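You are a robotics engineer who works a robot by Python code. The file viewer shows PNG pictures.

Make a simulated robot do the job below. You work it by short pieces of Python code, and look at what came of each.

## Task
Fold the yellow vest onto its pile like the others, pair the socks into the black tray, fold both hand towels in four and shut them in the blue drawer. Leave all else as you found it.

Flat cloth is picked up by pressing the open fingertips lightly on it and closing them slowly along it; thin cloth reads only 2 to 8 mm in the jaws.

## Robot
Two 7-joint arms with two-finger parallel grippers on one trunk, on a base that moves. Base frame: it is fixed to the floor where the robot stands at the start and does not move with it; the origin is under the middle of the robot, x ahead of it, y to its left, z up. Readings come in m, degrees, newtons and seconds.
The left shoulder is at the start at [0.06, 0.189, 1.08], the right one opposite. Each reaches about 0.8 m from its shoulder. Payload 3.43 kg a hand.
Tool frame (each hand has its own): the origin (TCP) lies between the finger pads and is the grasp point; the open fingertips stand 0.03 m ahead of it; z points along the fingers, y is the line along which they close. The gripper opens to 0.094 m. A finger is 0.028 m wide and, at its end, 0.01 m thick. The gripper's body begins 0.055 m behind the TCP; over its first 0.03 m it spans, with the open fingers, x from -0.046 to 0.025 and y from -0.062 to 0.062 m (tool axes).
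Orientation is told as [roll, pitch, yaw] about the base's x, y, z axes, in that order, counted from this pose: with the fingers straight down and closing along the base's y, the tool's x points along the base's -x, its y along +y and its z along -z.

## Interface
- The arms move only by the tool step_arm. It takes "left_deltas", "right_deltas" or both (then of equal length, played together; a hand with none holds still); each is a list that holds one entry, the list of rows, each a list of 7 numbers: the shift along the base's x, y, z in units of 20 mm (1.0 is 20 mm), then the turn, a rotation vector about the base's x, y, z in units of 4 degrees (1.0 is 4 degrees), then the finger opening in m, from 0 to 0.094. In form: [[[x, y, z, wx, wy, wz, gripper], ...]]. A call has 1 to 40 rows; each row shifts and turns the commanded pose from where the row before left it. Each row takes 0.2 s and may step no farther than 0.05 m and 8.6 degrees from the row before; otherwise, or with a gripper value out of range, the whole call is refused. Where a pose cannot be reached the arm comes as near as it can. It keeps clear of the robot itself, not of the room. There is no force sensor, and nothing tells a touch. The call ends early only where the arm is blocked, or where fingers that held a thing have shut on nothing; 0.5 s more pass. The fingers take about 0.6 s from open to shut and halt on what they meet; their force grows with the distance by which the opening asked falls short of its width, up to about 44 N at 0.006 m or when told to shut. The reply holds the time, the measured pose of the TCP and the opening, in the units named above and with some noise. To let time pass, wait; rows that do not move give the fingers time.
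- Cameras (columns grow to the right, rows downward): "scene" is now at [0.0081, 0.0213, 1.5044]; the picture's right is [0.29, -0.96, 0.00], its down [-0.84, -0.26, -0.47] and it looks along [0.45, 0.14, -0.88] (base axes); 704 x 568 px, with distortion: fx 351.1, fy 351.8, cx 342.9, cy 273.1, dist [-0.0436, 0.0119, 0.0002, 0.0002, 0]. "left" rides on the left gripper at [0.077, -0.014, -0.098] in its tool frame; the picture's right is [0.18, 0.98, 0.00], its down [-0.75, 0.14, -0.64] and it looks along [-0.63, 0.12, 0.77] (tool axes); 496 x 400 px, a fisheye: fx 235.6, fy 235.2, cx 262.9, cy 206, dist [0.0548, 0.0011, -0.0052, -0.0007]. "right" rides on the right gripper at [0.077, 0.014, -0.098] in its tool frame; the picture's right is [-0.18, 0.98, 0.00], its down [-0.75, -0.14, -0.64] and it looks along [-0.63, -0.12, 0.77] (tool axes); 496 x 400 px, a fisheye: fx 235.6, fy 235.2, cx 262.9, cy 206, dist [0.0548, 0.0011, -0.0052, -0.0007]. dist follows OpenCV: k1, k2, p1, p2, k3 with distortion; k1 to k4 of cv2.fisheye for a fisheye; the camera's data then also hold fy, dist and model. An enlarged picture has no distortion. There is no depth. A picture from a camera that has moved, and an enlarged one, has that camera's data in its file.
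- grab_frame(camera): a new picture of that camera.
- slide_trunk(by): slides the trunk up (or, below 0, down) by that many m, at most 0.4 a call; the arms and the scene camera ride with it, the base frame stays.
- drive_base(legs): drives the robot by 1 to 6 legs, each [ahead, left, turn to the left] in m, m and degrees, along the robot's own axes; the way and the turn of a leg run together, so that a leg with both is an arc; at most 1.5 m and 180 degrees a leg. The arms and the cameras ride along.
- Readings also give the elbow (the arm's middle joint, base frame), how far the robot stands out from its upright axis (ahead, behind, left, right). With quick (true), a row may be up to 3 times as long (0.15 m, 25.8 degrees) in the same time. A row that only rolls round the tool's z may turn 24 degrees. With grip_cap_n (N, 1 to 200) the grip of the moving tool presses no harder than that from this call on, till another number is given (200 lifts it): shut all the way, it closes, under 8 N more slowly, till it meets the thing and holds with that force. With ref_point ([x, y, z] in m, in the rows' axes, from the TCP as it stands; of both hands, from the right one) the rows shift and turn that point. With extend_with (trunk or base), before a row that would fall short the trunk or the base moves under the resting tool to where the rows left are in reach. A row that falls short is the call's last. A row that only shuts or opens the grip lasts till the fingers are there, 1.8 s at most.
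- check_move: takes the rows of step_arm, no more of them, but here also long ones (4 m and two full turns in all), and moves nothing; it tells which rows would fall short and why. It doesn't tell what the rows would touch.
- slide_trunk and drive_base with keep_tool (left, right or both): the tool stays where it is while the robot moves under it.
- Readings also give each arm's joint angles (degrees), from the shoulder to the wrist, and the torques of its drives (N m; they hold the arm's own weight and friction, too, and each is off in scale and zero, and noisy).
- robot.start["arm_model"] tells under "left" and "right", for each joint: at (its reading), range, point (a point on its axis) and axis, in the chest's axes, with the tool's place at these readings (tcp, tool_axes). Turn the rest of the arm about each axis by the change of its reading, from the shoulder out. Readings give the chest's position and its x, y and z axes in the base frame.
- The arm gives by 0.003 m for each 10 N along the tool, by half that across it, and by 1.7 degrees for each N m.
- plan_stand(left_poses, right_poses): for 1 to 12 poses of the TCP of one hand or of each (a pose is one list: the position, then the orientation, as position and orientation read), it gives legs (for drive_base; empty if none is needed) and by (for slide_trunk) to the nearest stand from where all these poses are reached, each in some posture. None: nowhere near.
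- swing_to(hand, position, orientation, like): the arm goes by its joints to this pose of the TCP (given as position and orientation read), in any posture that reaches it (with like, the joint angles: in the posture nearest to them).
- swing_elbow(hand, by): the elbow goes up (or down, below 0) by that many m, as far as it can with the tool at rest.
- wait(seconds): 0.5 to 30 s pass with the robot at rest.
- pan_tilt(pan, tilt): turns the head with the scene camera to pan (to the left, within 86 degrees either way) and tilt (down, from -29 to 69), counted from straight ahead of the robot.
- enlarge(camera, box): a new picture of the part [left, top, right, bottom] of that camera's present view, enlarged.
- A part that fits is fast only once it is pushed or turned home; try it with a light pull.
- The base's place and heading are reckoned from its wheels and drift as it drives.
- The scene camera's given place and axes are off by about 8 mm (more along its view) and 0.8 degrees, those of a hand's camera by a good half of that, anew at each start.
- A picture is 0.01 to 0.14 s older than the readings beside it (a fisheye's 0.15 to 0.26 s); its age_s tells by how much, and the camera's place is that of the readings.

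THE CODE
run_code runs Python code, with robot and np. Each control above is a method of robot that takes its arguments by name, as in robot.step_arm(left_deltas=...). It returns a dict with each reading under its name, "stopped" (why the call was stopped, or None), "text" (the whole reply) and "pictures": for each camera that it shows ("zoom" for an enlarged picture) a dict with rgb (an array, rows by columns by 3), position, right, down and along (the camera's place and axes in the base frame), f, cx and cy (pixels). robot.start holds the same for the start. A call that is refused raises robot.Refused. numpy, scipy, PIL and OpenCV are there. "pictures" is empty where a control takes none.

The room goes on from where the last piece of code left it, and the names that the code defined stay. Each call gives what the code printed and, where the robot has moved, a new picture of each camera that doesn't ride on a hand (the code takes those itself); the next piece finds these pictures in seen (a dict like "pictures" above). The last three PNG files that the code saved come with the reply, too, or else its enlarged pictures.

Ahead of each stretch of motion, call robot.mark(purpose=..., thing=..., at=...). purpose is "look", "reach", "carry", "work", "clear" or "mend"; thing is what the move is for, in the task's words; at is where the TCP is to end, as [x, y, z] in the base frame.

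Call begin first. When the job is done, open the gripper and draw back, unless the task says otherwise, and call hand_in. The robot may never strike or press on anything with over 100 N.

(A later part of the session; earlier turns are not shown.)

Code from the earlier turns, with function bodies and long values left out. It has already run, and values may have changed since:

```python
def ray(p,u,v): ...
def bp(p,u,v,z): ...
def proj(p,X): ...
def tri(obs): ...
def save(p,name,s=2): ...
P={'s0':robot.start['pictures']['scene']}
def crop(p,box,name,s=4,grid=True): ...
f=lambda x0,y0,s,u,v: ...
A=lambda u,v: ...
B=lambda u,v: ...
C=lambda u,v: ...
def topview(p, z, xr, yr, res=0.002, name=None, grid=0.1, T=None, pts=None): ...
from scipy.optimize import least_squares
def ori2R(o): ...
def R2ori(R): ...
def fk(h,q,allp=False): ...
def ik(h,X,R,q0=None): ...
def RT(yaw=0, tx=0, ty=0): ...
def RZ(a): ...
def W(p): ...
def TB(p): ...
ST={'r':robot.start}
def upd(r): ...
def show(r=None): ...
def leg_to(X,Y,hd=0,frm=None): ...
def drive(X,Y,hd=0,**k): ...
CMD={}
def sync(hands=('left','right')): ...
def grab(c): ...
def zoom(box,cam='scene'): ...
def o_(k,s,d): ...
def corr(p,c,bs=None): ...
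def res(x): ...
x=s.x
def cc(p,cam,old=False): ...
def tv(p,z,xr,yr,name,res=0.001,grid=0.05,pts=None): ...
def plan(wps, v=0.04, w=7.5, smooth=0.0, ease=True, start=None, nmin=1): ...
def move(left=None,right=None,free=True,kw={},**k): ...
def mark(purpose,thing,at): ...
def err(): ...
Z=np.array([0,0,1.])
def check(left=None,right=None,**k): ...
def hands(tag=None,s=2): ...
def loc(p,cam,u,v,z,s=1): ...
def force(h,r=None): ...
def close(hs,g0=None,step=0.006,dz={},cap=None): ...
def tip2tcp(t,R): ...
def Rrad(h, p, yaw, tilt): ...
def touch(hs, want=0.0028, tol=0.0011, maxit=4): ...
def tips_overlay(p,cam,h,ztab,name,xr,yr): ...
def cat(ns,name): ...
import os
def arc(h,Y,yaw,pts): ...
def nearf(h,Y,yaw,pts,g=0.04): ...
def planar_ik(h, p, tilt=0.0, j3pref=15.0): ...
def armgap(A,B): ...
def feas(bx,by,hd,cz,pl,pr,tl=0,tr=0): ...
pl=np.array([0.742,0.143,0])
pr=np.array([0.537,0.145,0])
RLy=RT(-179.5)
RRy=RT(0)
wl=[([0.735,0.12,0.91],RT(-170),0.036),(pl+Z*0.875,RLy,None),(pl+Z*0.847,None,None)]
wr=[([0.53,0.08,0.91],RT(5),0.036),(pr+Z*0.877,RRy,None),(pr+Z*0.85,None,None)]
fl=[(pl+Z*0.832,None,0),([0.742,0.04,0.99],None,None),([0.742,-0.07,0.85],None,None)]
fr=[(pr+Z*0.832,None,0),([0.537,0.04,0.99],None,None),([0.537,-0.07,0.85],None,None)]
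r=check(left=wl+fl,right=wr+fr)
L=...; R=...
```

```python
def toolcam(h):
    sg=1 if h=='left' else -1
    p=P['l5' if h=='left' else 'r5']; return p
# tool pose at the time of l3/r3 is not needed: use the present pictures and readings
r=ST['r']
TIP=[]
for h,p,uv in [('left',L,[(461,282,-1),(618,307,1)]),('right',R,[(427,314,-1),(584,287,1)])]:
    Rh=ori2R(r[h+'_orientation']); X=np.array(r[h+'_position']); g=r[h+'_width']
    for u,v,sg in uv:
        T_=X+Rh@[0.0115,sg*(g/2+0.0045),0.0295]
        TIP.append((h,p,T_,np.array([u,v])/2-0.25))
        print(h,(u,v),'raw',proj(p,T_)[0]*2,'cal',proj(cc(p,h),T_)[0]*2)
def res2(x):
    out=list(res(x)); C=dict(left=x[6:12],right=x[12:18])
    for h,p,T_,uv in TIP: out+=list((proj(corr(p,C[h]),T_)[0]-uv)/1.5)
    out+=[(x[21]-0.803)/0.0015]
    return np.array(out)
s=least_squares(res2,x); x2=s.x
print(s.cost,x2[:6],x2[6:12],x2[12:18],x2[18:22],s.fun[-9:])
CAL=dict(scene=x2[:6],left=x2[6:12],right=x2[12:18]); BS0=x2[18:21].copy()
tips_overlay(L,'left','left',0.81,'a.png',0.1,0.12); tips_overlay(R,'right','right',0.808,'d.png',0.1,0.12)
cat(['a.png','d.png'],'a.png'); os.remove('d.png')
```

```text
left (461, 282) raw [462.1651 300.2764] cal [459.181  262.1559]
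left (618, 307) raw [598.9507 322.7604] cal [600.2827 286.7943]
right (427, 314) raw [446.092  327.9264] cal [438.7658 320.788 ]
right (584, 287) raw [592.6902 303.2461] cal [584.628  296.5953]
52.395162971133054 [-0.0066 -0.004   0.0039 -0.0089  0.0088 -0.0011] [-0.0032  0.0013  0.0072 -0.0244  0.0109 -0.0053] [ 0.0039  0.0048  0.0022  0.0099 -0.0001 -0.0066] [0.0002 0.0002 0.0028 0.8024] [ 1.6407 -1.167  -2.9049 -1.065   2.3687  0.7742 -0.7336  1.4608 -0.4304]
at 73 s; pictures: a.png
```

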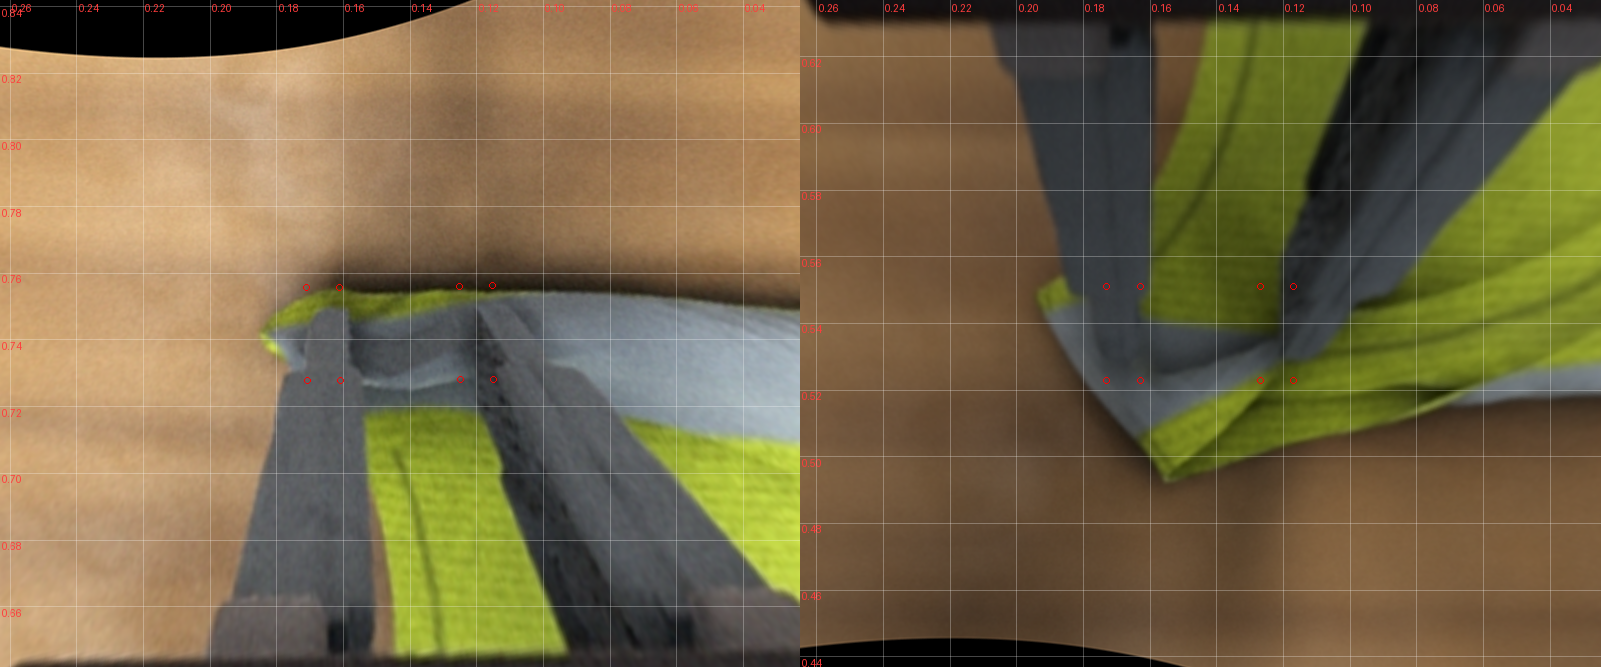

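```python
def close(hs,step=0.006,cap=None,press=0.0025):
    g0={h:CMD[h][2] for h in hs}; n=max(1,int(np.ceil((max(g0.values())-0.012)/step)))
    rows={h:[[0,0,0,0,0,0,float(g)] for g in list(np.linspace(g0[h],0.012,n+1)[1:])+[0.0]] for h in hs}
    r=upd(robot.step_arm(**{h+'_deltas':[rows[h]] for h in hs},**({'grip_cap_n':cap} if cap else {})))
    if r['stopped']:
        print(r['stopped'],{h:r[h+'_width'] for h in hs}); sync(hs)
        r=upd(robot.step_arm(**{h+'_deltas':[[[0,0,-press/0.02,0,0,0,float(max(0.0,min(r[h+'_width']-0.006,0.02)))],[0,0,0,0,0,0,0.0]]] for h in hs}))
        for h in hs: CMD[h][0]=CMD[h][0]-Z*press
    for h in hs: CMD[h][2]=0.0
    print('closed',{h:r[h+'_width'] for h in hs},r['stopped'],err()); return r
pl=np.array([0.739,0.142,0])
move(left=[(pl+Z*0.829,None,None)],right=[(pr+Z*0.831,None,None)],v=0.008)
touch(['left','right'])
mark('work','yellow vest',pl+Z*0.832)
close(['left','right'])
L,R=hands('19')
```

```text
give mm {'left': np.float64(2.9), 'right': np.float64(3.0)} z {'left': 0.8319, 'right': 0.834}
stopped in row 4 (right hand): the held thing left the tool; the commanded pose is now the measured one {'left': 0.0105, 'right': 0.0105}
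closed {'left': 0.0018, 'right': 0.0024} None {'left': array([-0.1, -0. ,  1.7]), 'right': array([0.7, 0.2, 2. ])}
at 78 s; pictures: scene, b.png, c.png
```

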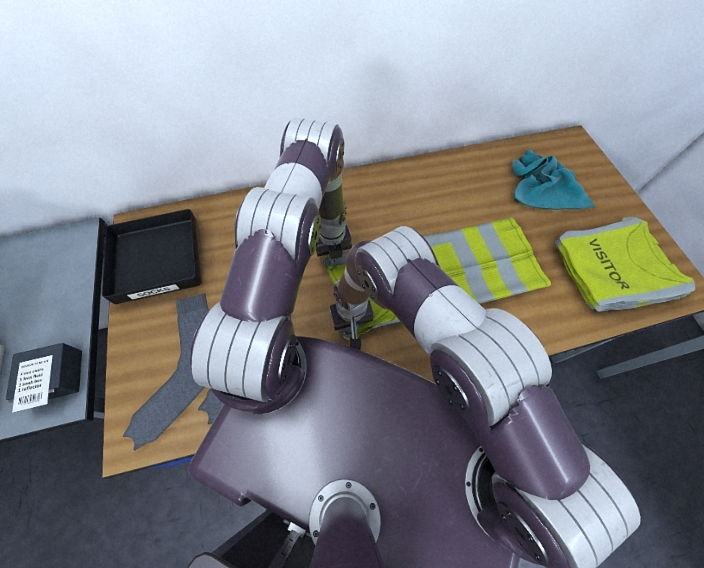

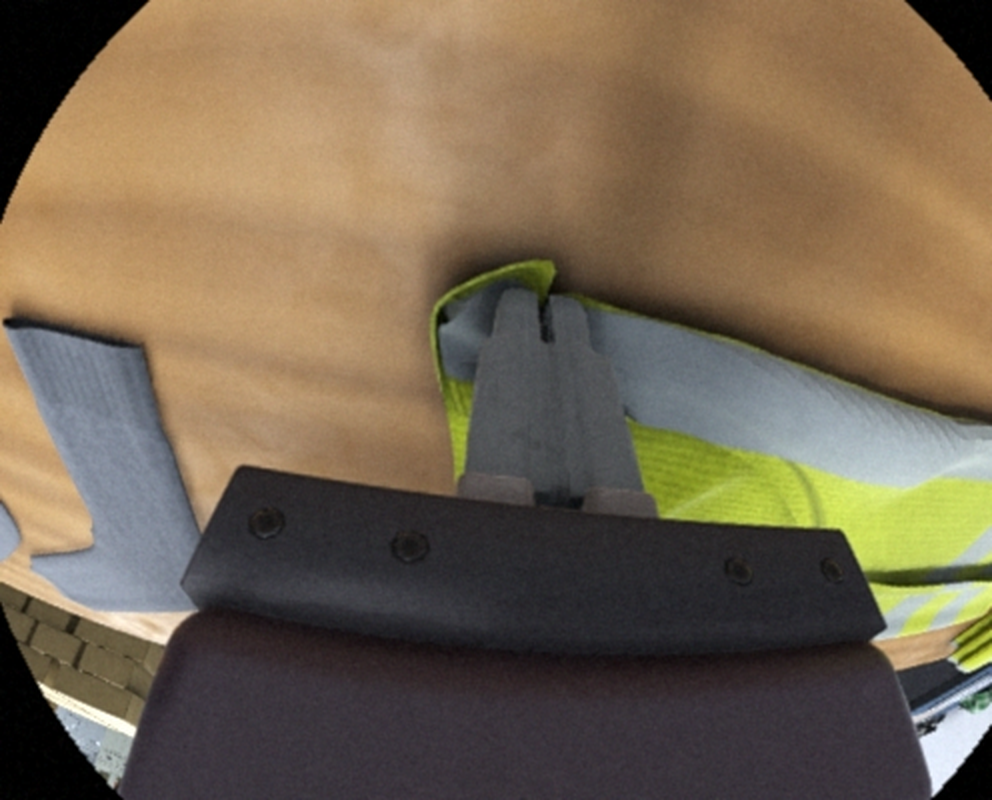

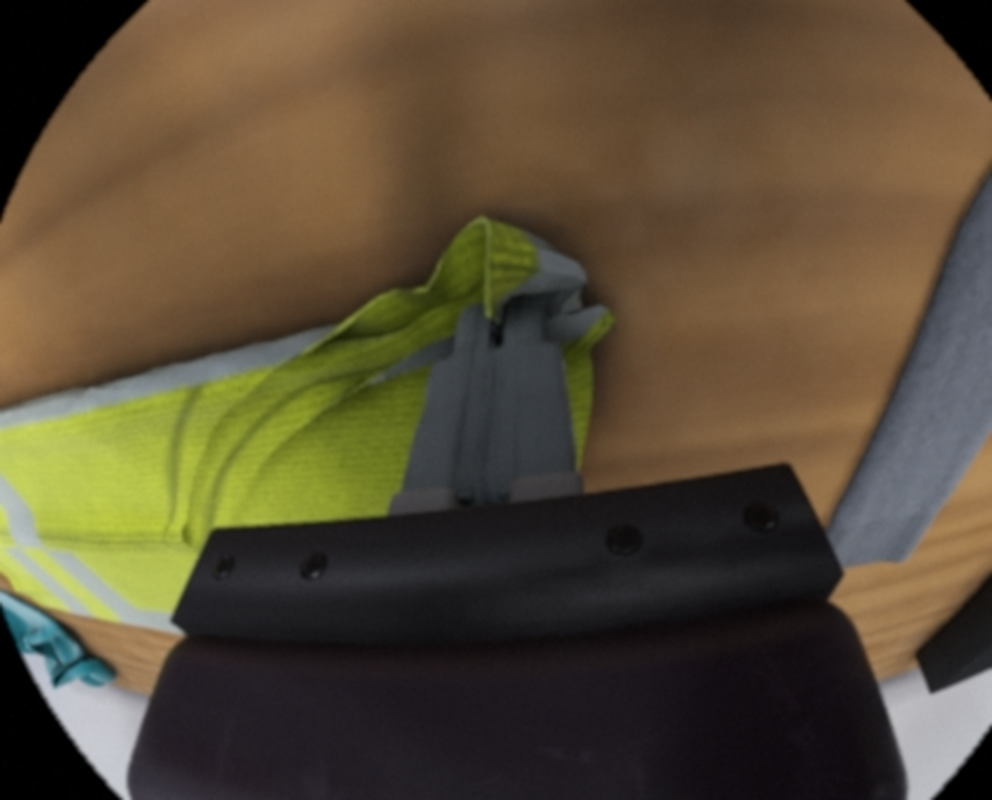

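```python
mark('work','yellow vest',[0.742,0.05,0.99])
move(left=[([0.739,0.138,0.86],None,None),([0.741,0.11,0.93],None,None),([0.742,0.05,0.99],None,None)],
     right=[([0.537,0.141,0.862],None,None),([0.537,0.112,0.932],None,None),([0.537,0.052,0.992],None,None)],v=0.025,smooth=0.6)
show(); L,R=hands('20')
```

```text
t 80.9 stopped None | base [0.2289 0.2236] -40.1 chest z 1.2781 out [0.58, 0.26, 0.29, 0.28]
  left [0.7416 0.05   0.987 ] [   0.1   -0.3 -179.4] w 0.0018 q [1.4, 56.5, 3.5, 91.8, 0.5, 28.2, -141.3] tq [0.6, -15.03, -9.53, -3.37, 0.04, -0.02, 0.02]
  right [0.5371 0.0515 0.9892] [-0.3  0.   0.2] w 0.0024 q [-42.0, 40.0, 24.3, 95.6, -0.9, 20.0, 2.7] tq [-0.1, -18.45, -8.77, -2.54, 0.04, 0.09, 0.17]
at 81 s; pictures: scene, b.png, c.png
```

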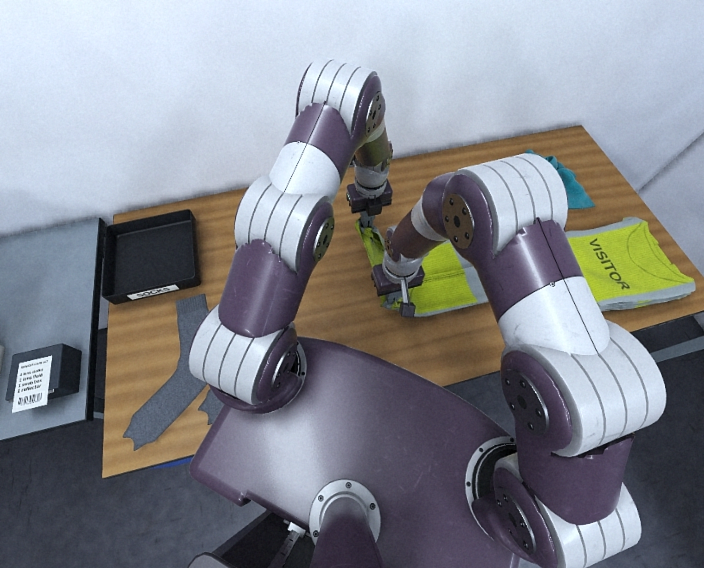

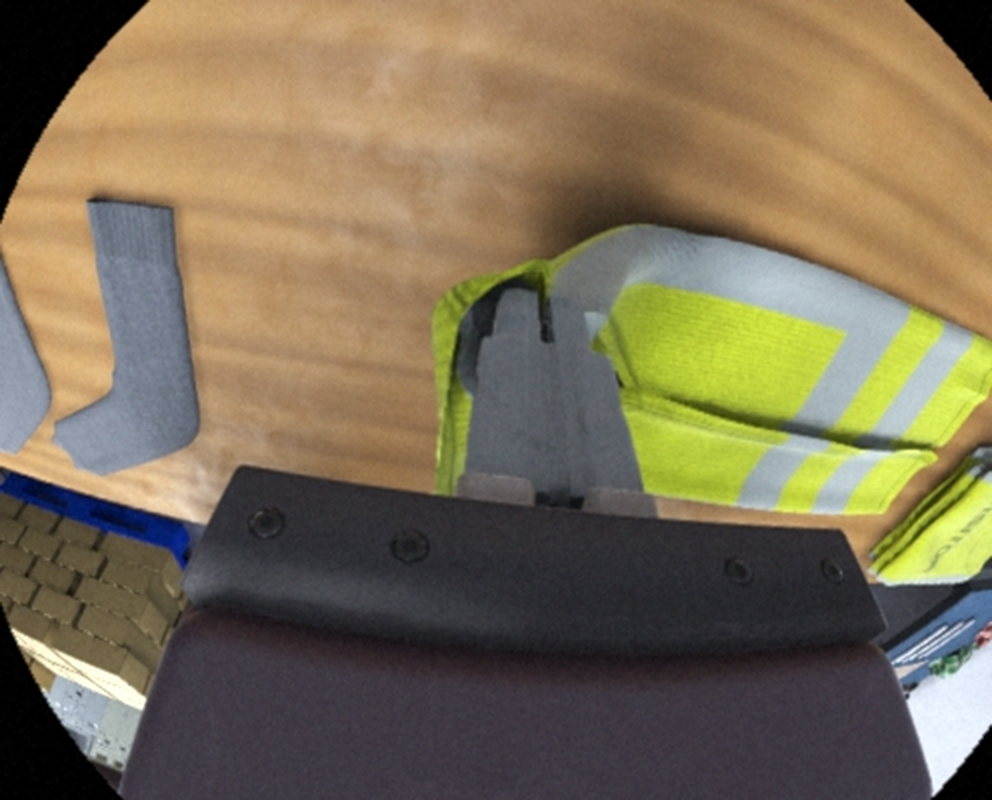

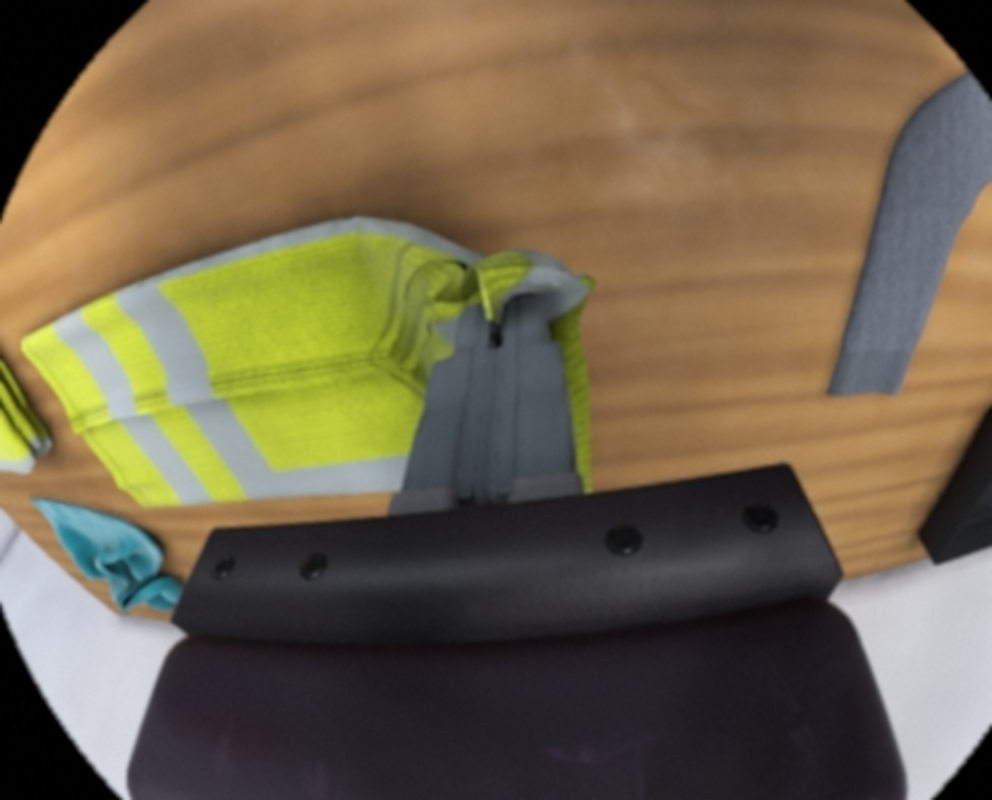

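```python
mark('work','yellow vest',[0.742,-0.28,0.99])
r=drive(0.23,0.2236-0.33,-40); show()
L,R=hands('21')
tv(cc(L,'left'),0.806,(0.4,0.85),(-0.6,-0.05),'a.png',res=0.0008); tv(cc(R,'right'),0.806,(0.4,0.85),(-0.6,-0.05),'d.png',res=0.0008)
cat(['a.png','d.png'],'a.png'); os.remove('d.png')
```

```text
t 83.7 stopped None | base [ 0.2242 -0.1107] -39.7 chest z 1.2779 out [0.58, 0.24, 0.29, 0.28]
  left [ 0.7443 -0.2807  0.9868] [   0.3    0.  -179. ] w 0.0018 q [1.3, 56.4, 3.6, 92.0, 0.4, 27.8, -141.1] tq [0.66, -15.71, -9.37, -3.12, 0.02, -0.05, 0.05]
  right [ 0.5392 -0.2799  0.989 ] [-0.2  0.   0.5] w 0.0024 q [-42.0, 40.1, 24.3, 95.6, -0.9, 20.0, 2.7] tq [-0.64, -19.63, -8.72, -1.74, 0.01, 0.0, 0.2]
at 84 s; pictures: scene, b.png, c.png, a.png
```

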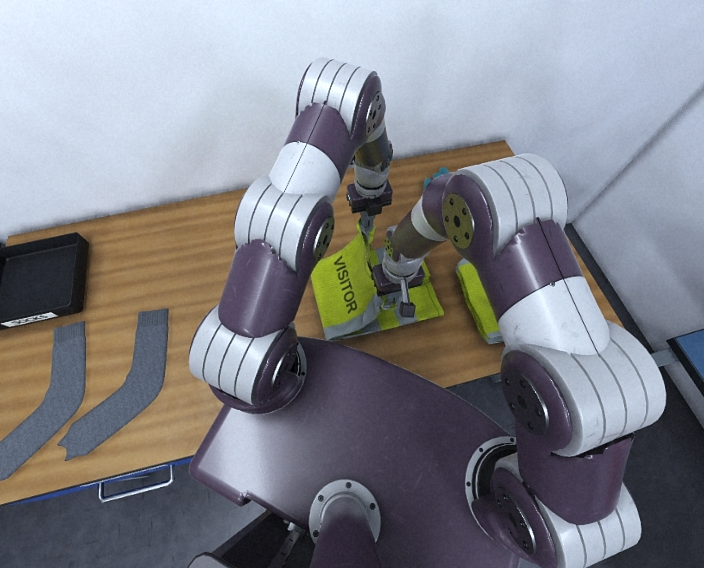

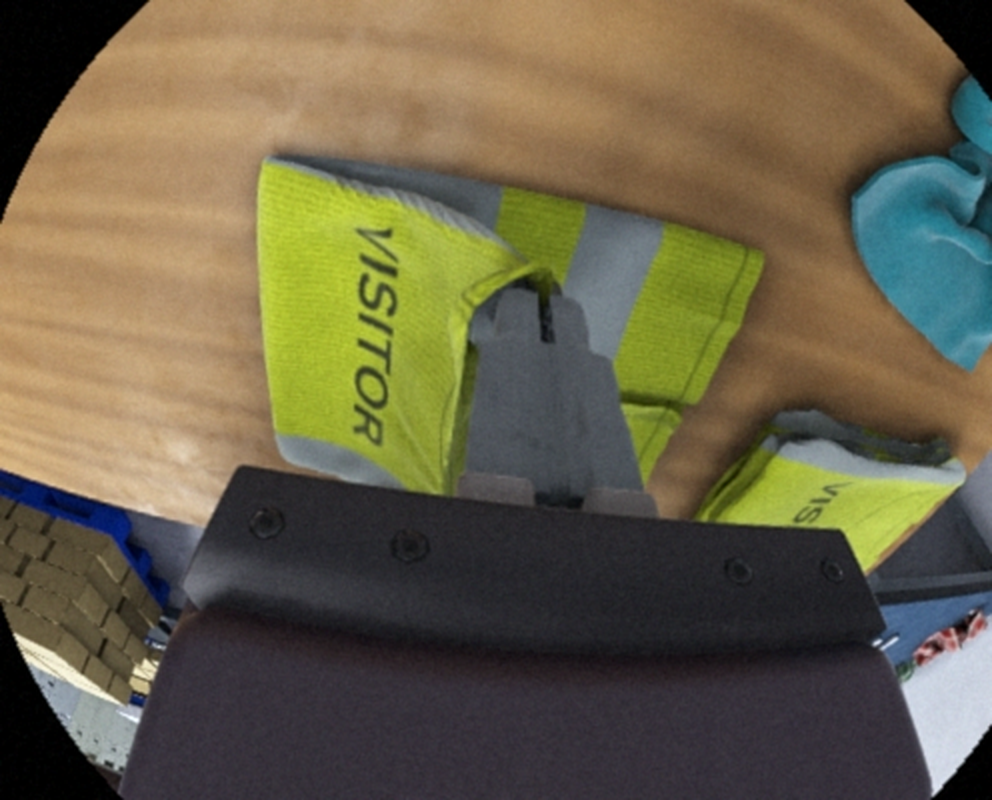

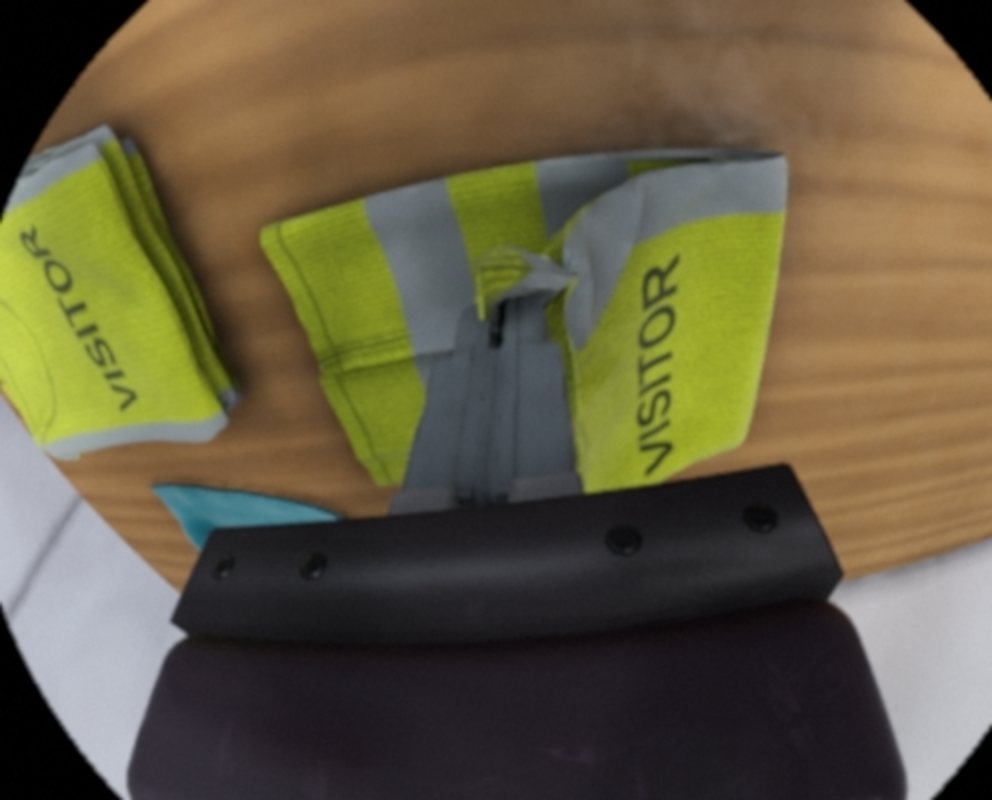

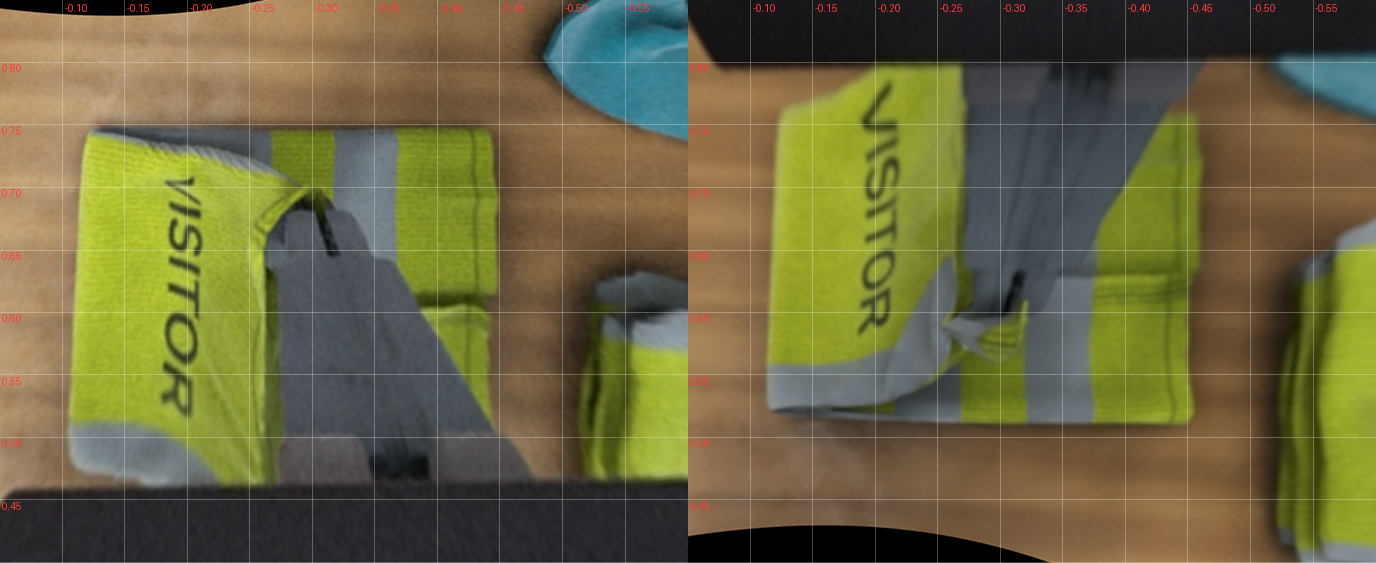

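```python
wl=[([0.744,-0.345,0.925],None,None),([0.744,-0.392,0.875],None,None),([0.744,-0.402,0.85],None,None)]
wr=[([0.538,-0.343,0.927],None,None),([0.538,-0.390,0.877],None,None),([0.538,-0.400,0.852],None,None)]
r=check(left=wl,right=wr,v=0.02,smooth=0.5)
if 'every row' in r['text']:
    mark('work','yellow vest',wl[-1][0])
    move(left=wl,right=wr,v=0.02,smooth=0.5); show()
    L,R=hands('22')
    P['z22']=zoom([300,200,480,350]); tv(cc(P['z22'],'scene'),0.812,(0.4,0.85),(-0.6,-0.05),'a.png',res=0.0006)
```

```text
11 rows: every row is in reach
t 86.3 stopped None | base [ 0.2242 -0.1107] -39.7 chest z 1.278 out [0.66, 0.24, 0.26, 0.28]
  left [ 0.7436 -0.4018  0.8502] [   0.2    0.1 -179. ] w 0.0018 q [-9.1, 95.3, -5.1, 46.2, 0.0, 43.3, -130.2] tq [-0.09, -17.17, -10.94, -4.5, 0.05, 0.0, 0.1]
  right [ 0.5378 -0.3992  0.8523] [-0.3  0.   0.5] w 0.0024 q [-24.6, 64.2, 25.4, 77.0, -1.6, 13.1, -14.0] tq [0.02, -21.59, -8.14, -1.45, -0.08, 0.02, 0.17]
at 86 s; pictures: scene, b.png, c.png, a.png
```

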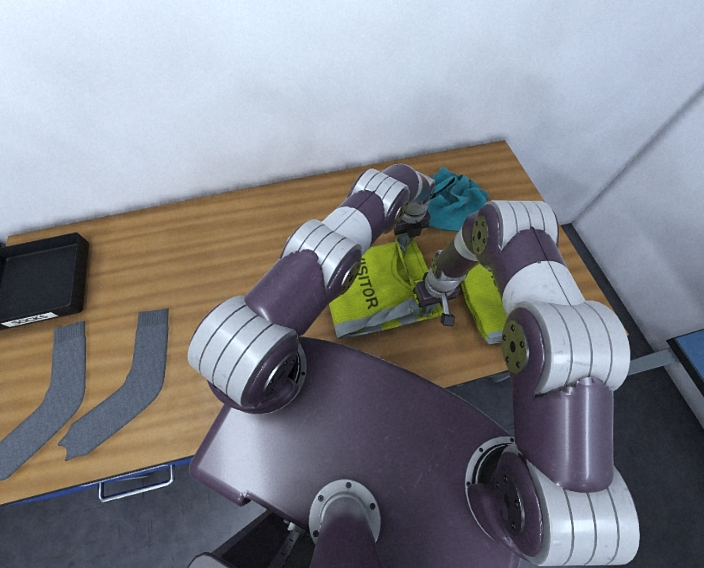

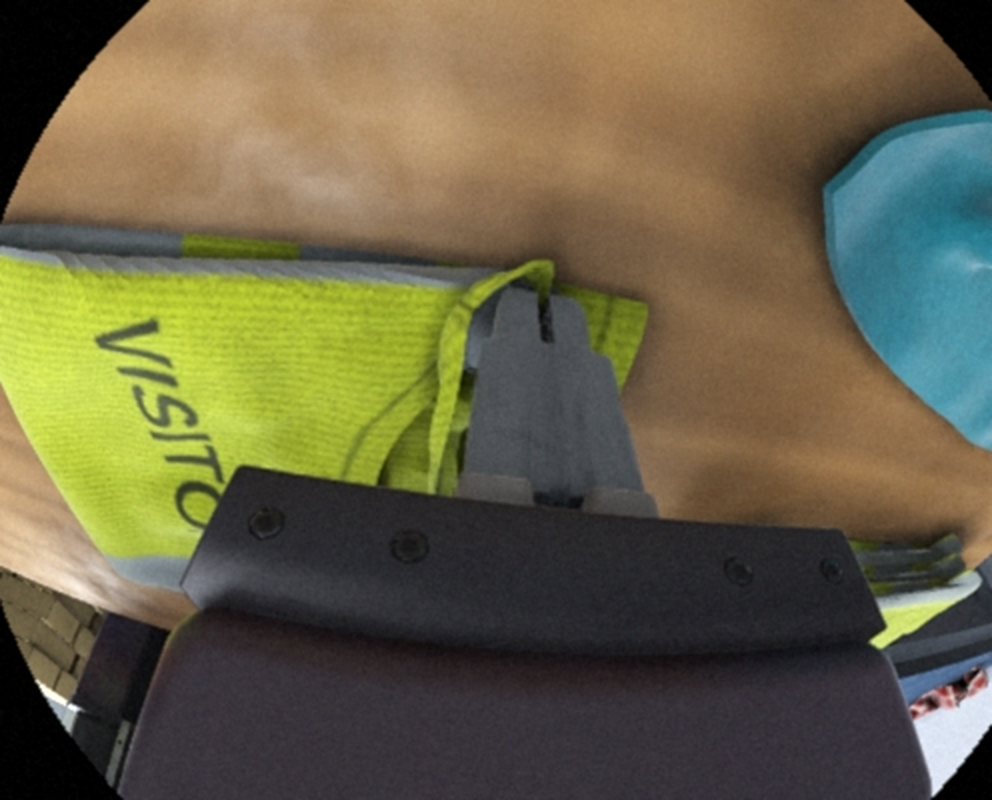

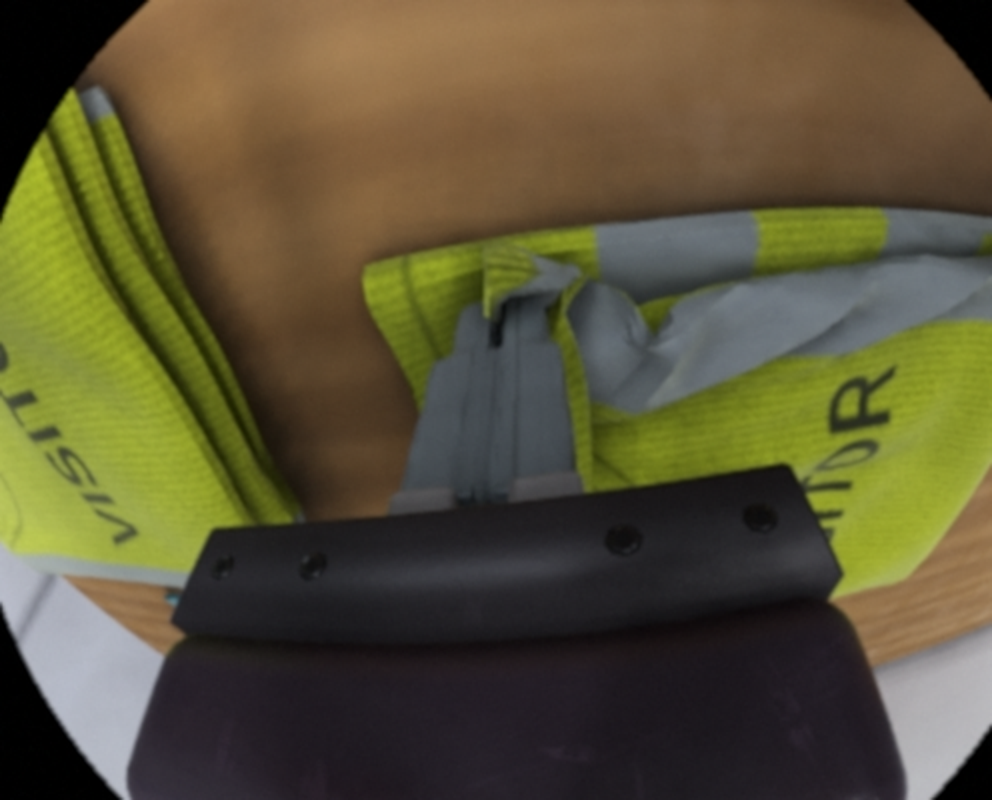

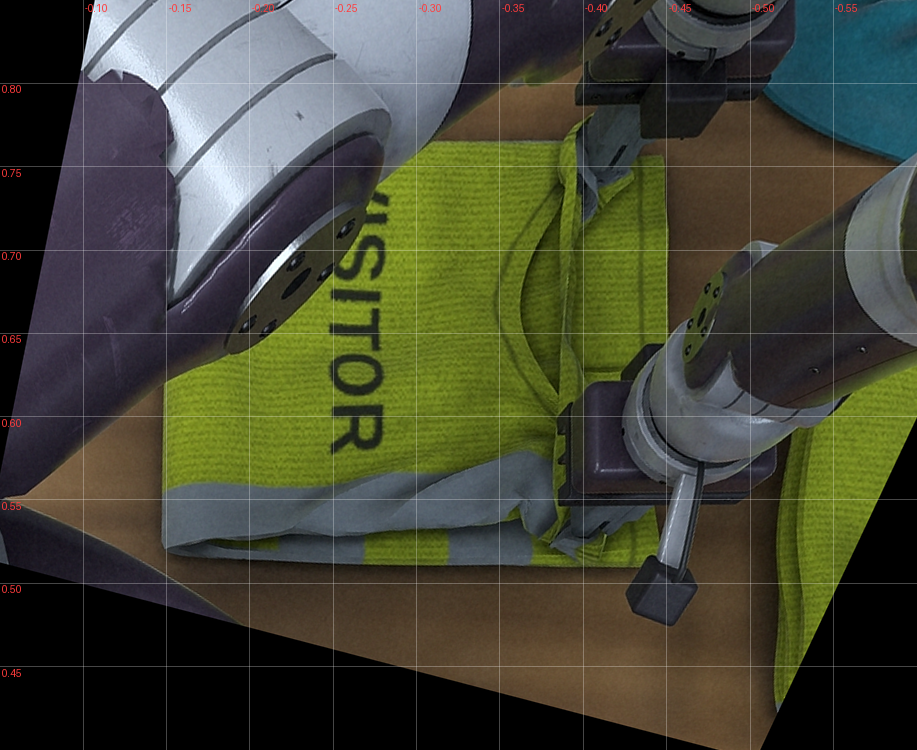

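```python
mark('clear','yellow vest',[0.735,-0.40,0.86])
a=CMD['left'][0].copy();b=CMD['right'][0].copy()
move(left=[(a+[-0.007,0.002,0],None,None)],right=[(b+[-0.01,0.002,0],None,None)],free=False,v=0.01)
a=CMD['left'][0].copy();b=CMD['right'][0].copy()
move(left=[(a+[0,0,0.002],None,0.02),(a+[0,0,0.008],None,0.045)],right=[(b+[0,0,0.002],None,0.02),(b+[0,0,0.008],None,0.045)],nmin=3,free=False)
L,R=hands('23'); save(zoom([360,220,460,330]),'a.png',1.5)
```

```text
at 89 s; pictures: scene, b.png, c.png, a.png
```

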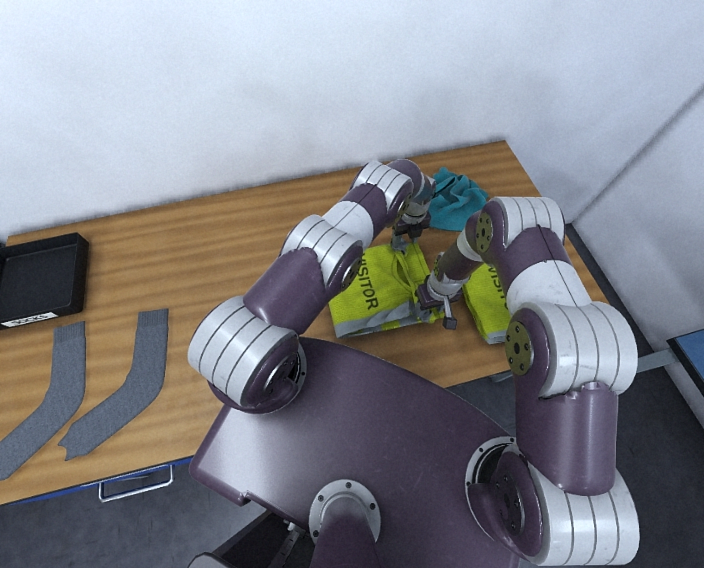

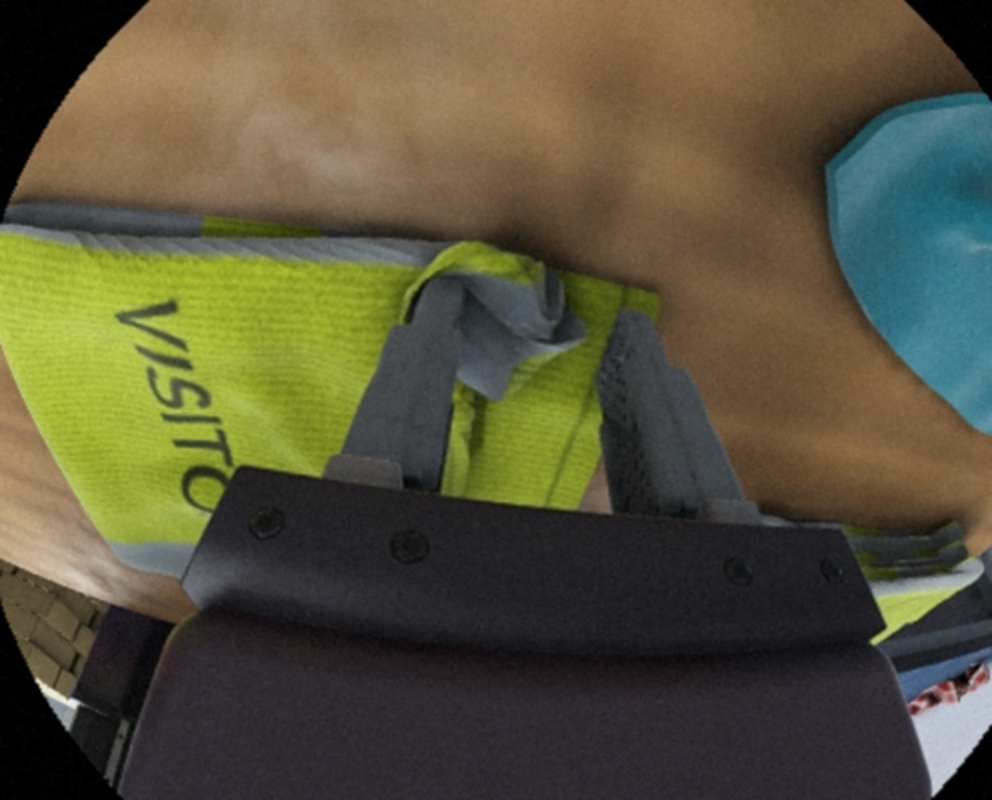

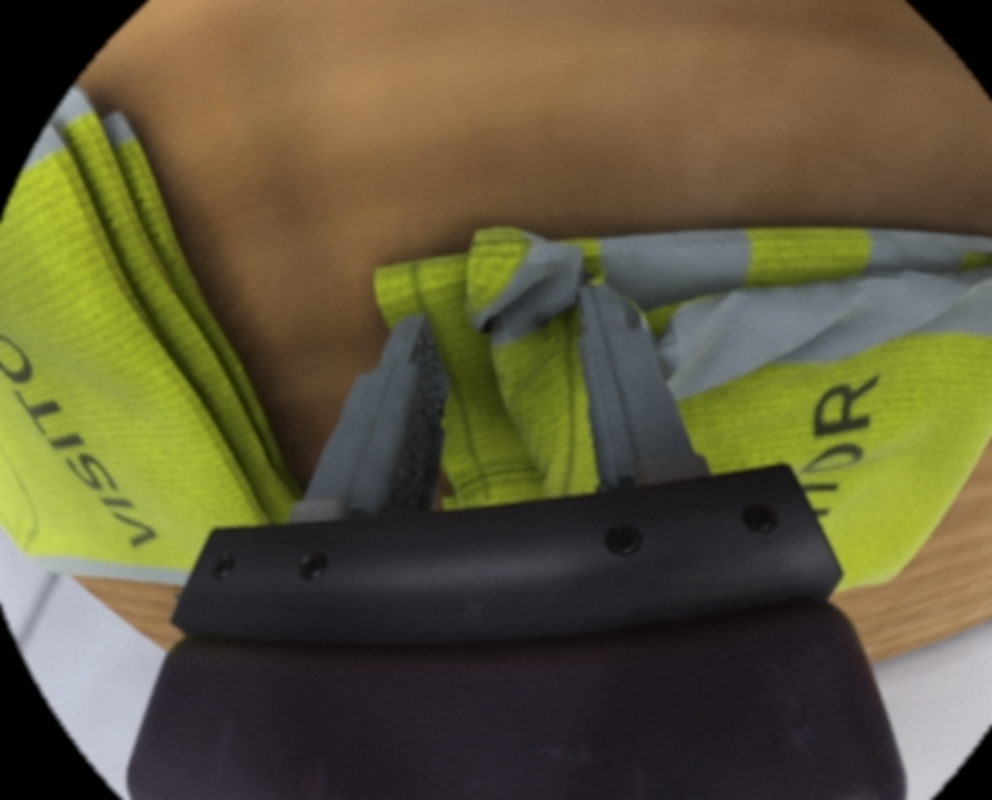

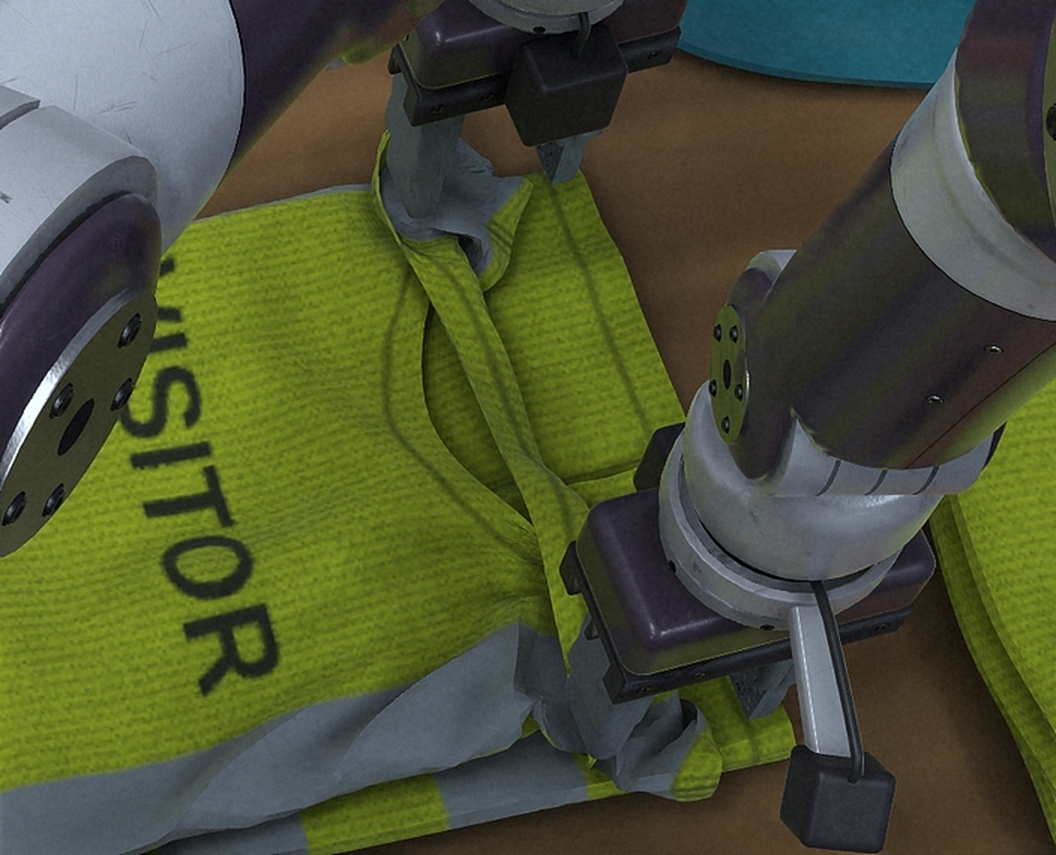

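```python
def sweepY(h,X,yaw,pts,g=0.045):
    out=[]
    for y,z,t in pts:
        R_=Rrad(h,[X,y],yaw,t); ya=R_[:,1]*np.sign(R_[1,1])
        out.append((np.array([X,y,z])-ya*(g/2+0.005)-0.03*R_[:,2],R_,g))
    return out
pts=[(-0.382,0.825,5),(-0.41,0.824,12),(-0.455,0.824,20),(-0.465,0.85,18),(-0.40,0.90,5)]
wl=sweepY('left',0.738,-179,pts); wr=sweepY('right',0.529,0.5,[(y,z+0.002,t*0.6) for y,z,t in pts])
r=check(left=wl,right=wr,v=0.015,smooth=0.3)
print(wl[2][0],wr[2][0])
if 'every row' in r['text']:
    mark('work','yellow vest',wl[-1][0])
    move(left=wl,right=wr,v=0.015,smooth=0.3); show()
    L,R=hands('24'); save(zoom([320,200,480,350]),'a.png',1.5)
```

```text
15 rows: every row is in reach
[ 0.7314 -0.4733  0.8597] [ 0.5233 -0.48    0.8576]
t 92.3 stopped None | base [ 0.2242 -0.1107] -39.7 chest z 1.2779 out [0.66, 0.24, 0.27, 0.27]
  left [ 0.7366 -0.4253  0.9321] [   4.1    3.3 -178.9] w 0.0447 q [-11.3, 77.4, -1.0, 61.8, -0.2, 36.4, -127.9] tq [0.83, -17.94, -10.85, -4.12, -0.05, 0.01, 0.04]
  right [ 0.5279 -0.4259  0.9328] [-1.  -2.8  0.6] w 0.045 q [-20.3, 58.7, 6.6, 102.5, -0.3, 9.1, -19.6] tq [0.46, -20.24, -8.22, -2.14, 0.07, 0.15, 0.09]
at 92 s; pictures: scene, b.png, c.png, a.png
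```

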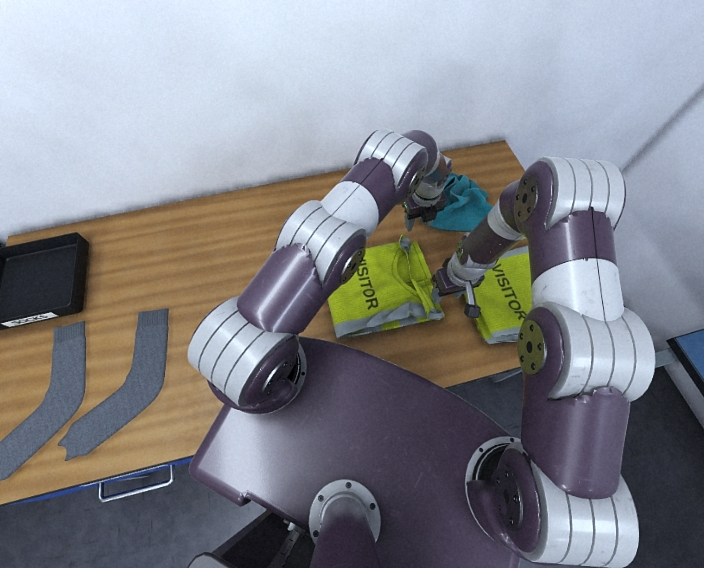

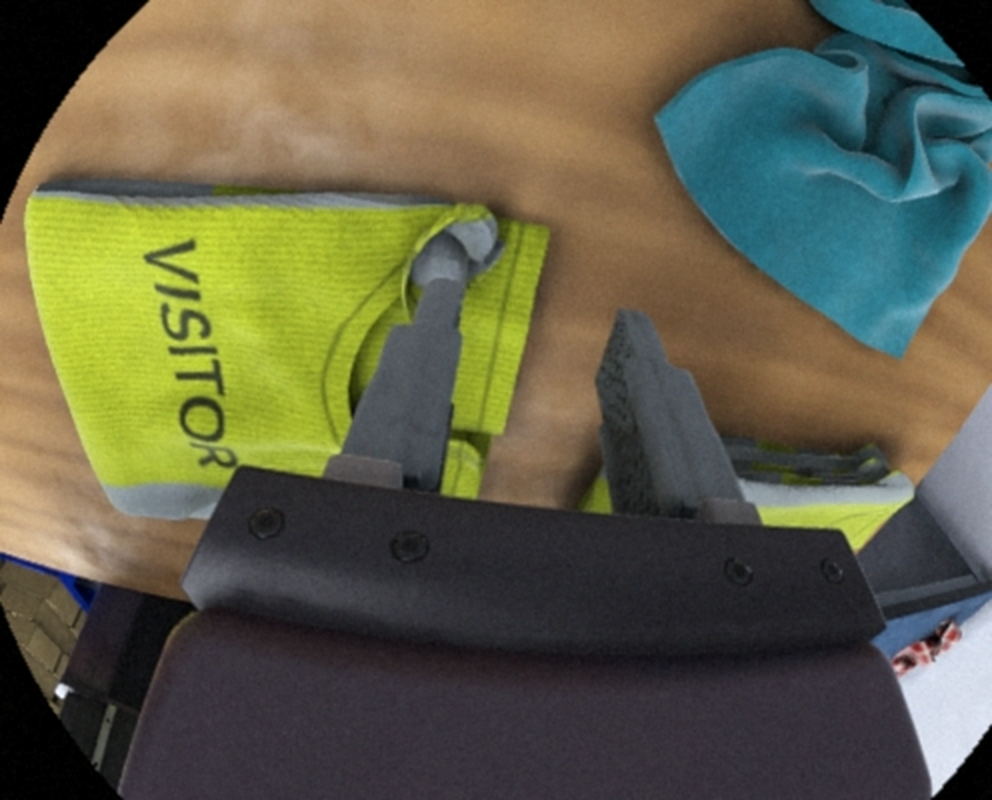

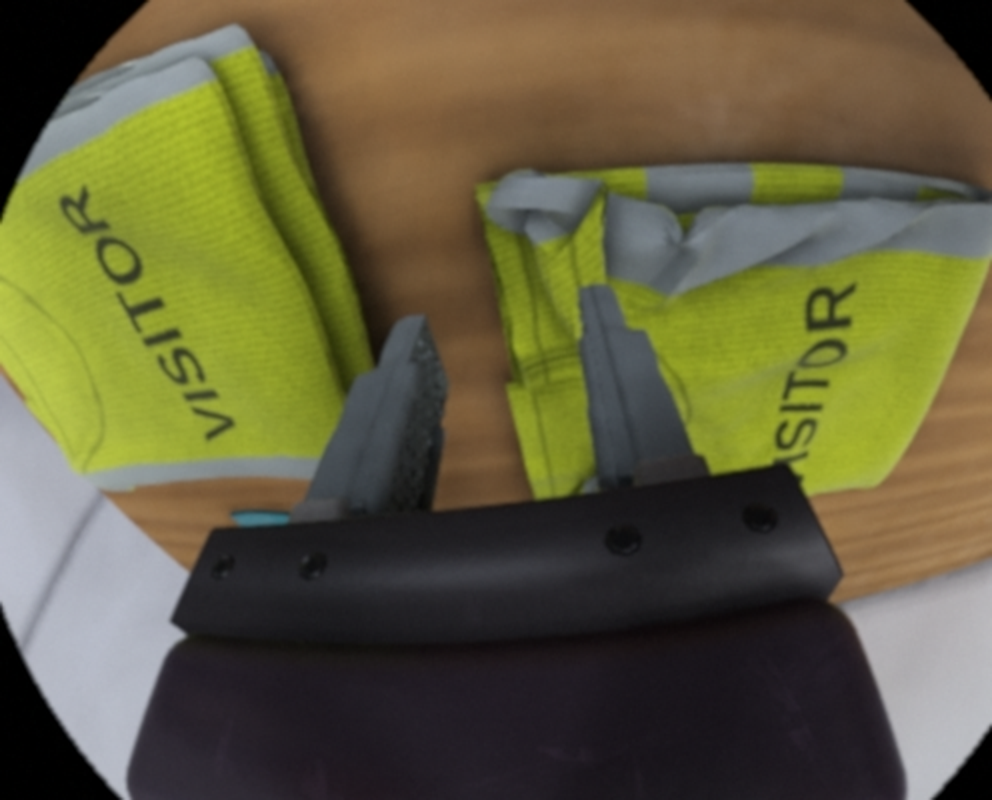

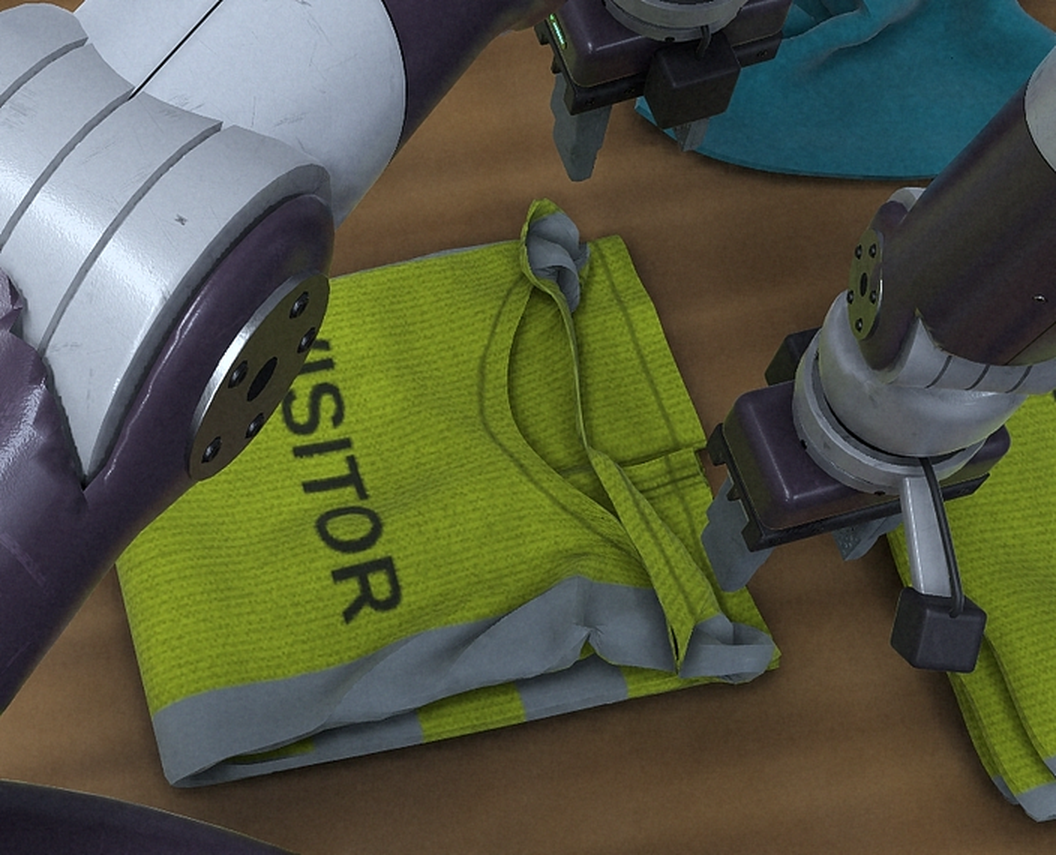

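```python
P['z24']=zoom([310,200,560,360]); tv(cc(P['z24'],'scene'),0.815,(0.35,0.85),(-0.75,-0.05),'a.png',res=0.0006)
tv(cc(R,'right'),0.847,(0.35,0.75),(-0.9,-0.45),'b.png',res=0.0006)
def mg(*a,**k):
    g=feas(*a,**k); return None if g is None else round(float(g),3)
print('pick',[(by,mg(0.224,by,-40,1.278,[0.73,-0.157,0.835],[0.545,-0.157,0.835]),mg(0.224,by,-40,1.278,[0.73,-0.157,0.835],[0.545,-0.157,0.835],6,6)) for by in(-0.11,-0.07,-0.04,0.0)])
for cz in [1.278,1.33]:
  for by in(-0.04,0.0): print('lift',cz,by,[mg(0.224,by,-40,cz,[0.70,y,z],[0.515,y,z],t,t) for y,z,t in[(-0.2,1.0,10),(-0.25,1.1,15),(-0.3,1.21,20),(-0.3,1.21,30)]])
for cz in [1.278,1.33]:
 for bx in [0.11,0.14]:
  for by in(-0.48,-0.44):
    print(cz,bx,by,[mg(bx,by,-40,cz,[0.613,y,z],[0.428,y,z],t,t) for y,z,t in[(-0.83,1.21,30),(-0.83,1.21,40),(-0.75,1.1,30),(-0.65,1.0,25),(-0.54,0.895,20)]])
```

```text
pick [(-0.11, 0.033, 0.032), (-0.07, 0.042, 0.042), (-0.04, 0.046, 0.046), (0.0, 0.052, 0.052)]
lift 1.278 -0.04 [0.08, 0.092, 0.091, 0.086]
lift 1.278 0.0 [0.087, 0.093, 0.092, 0.088]
lift 1.33 -0.04 [0.065, 0.092, 0.091, 0.086]
lift 1.33 0.0 [0.072, 0.093, 0.092, 0.088]
1.278 0.11 -0.48 [0.088, 0.082, 0.086, 0.086, 0.039]
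1.278 0.11 -0.44 [0.089, 0.084, 0.087, 0.087, 0.047]
1.278 0.14 -0.48 [0.089, 0.084, 0.087, 0.082, 0.03]
1.278 0.14 -0.44 [0.09, 0.085, 0.088, 0.088, 0.037]
1.33 0.11 -0.48 [0.088, 0.082, 0.086, 0.071, 0.033]
1.33 0.11 -0.44 [0.089, 0.084, 0.087, 0.078, 0.042]
1.33 0.14 -0.48 [0.089, 0.084, 0.087, 0.061, 0.023]
1.33 0.14 -0.44 [0.09, 0.085, 0.088, 0.068, 0.031]
at 92 s; pictures: a.png, b.png
```

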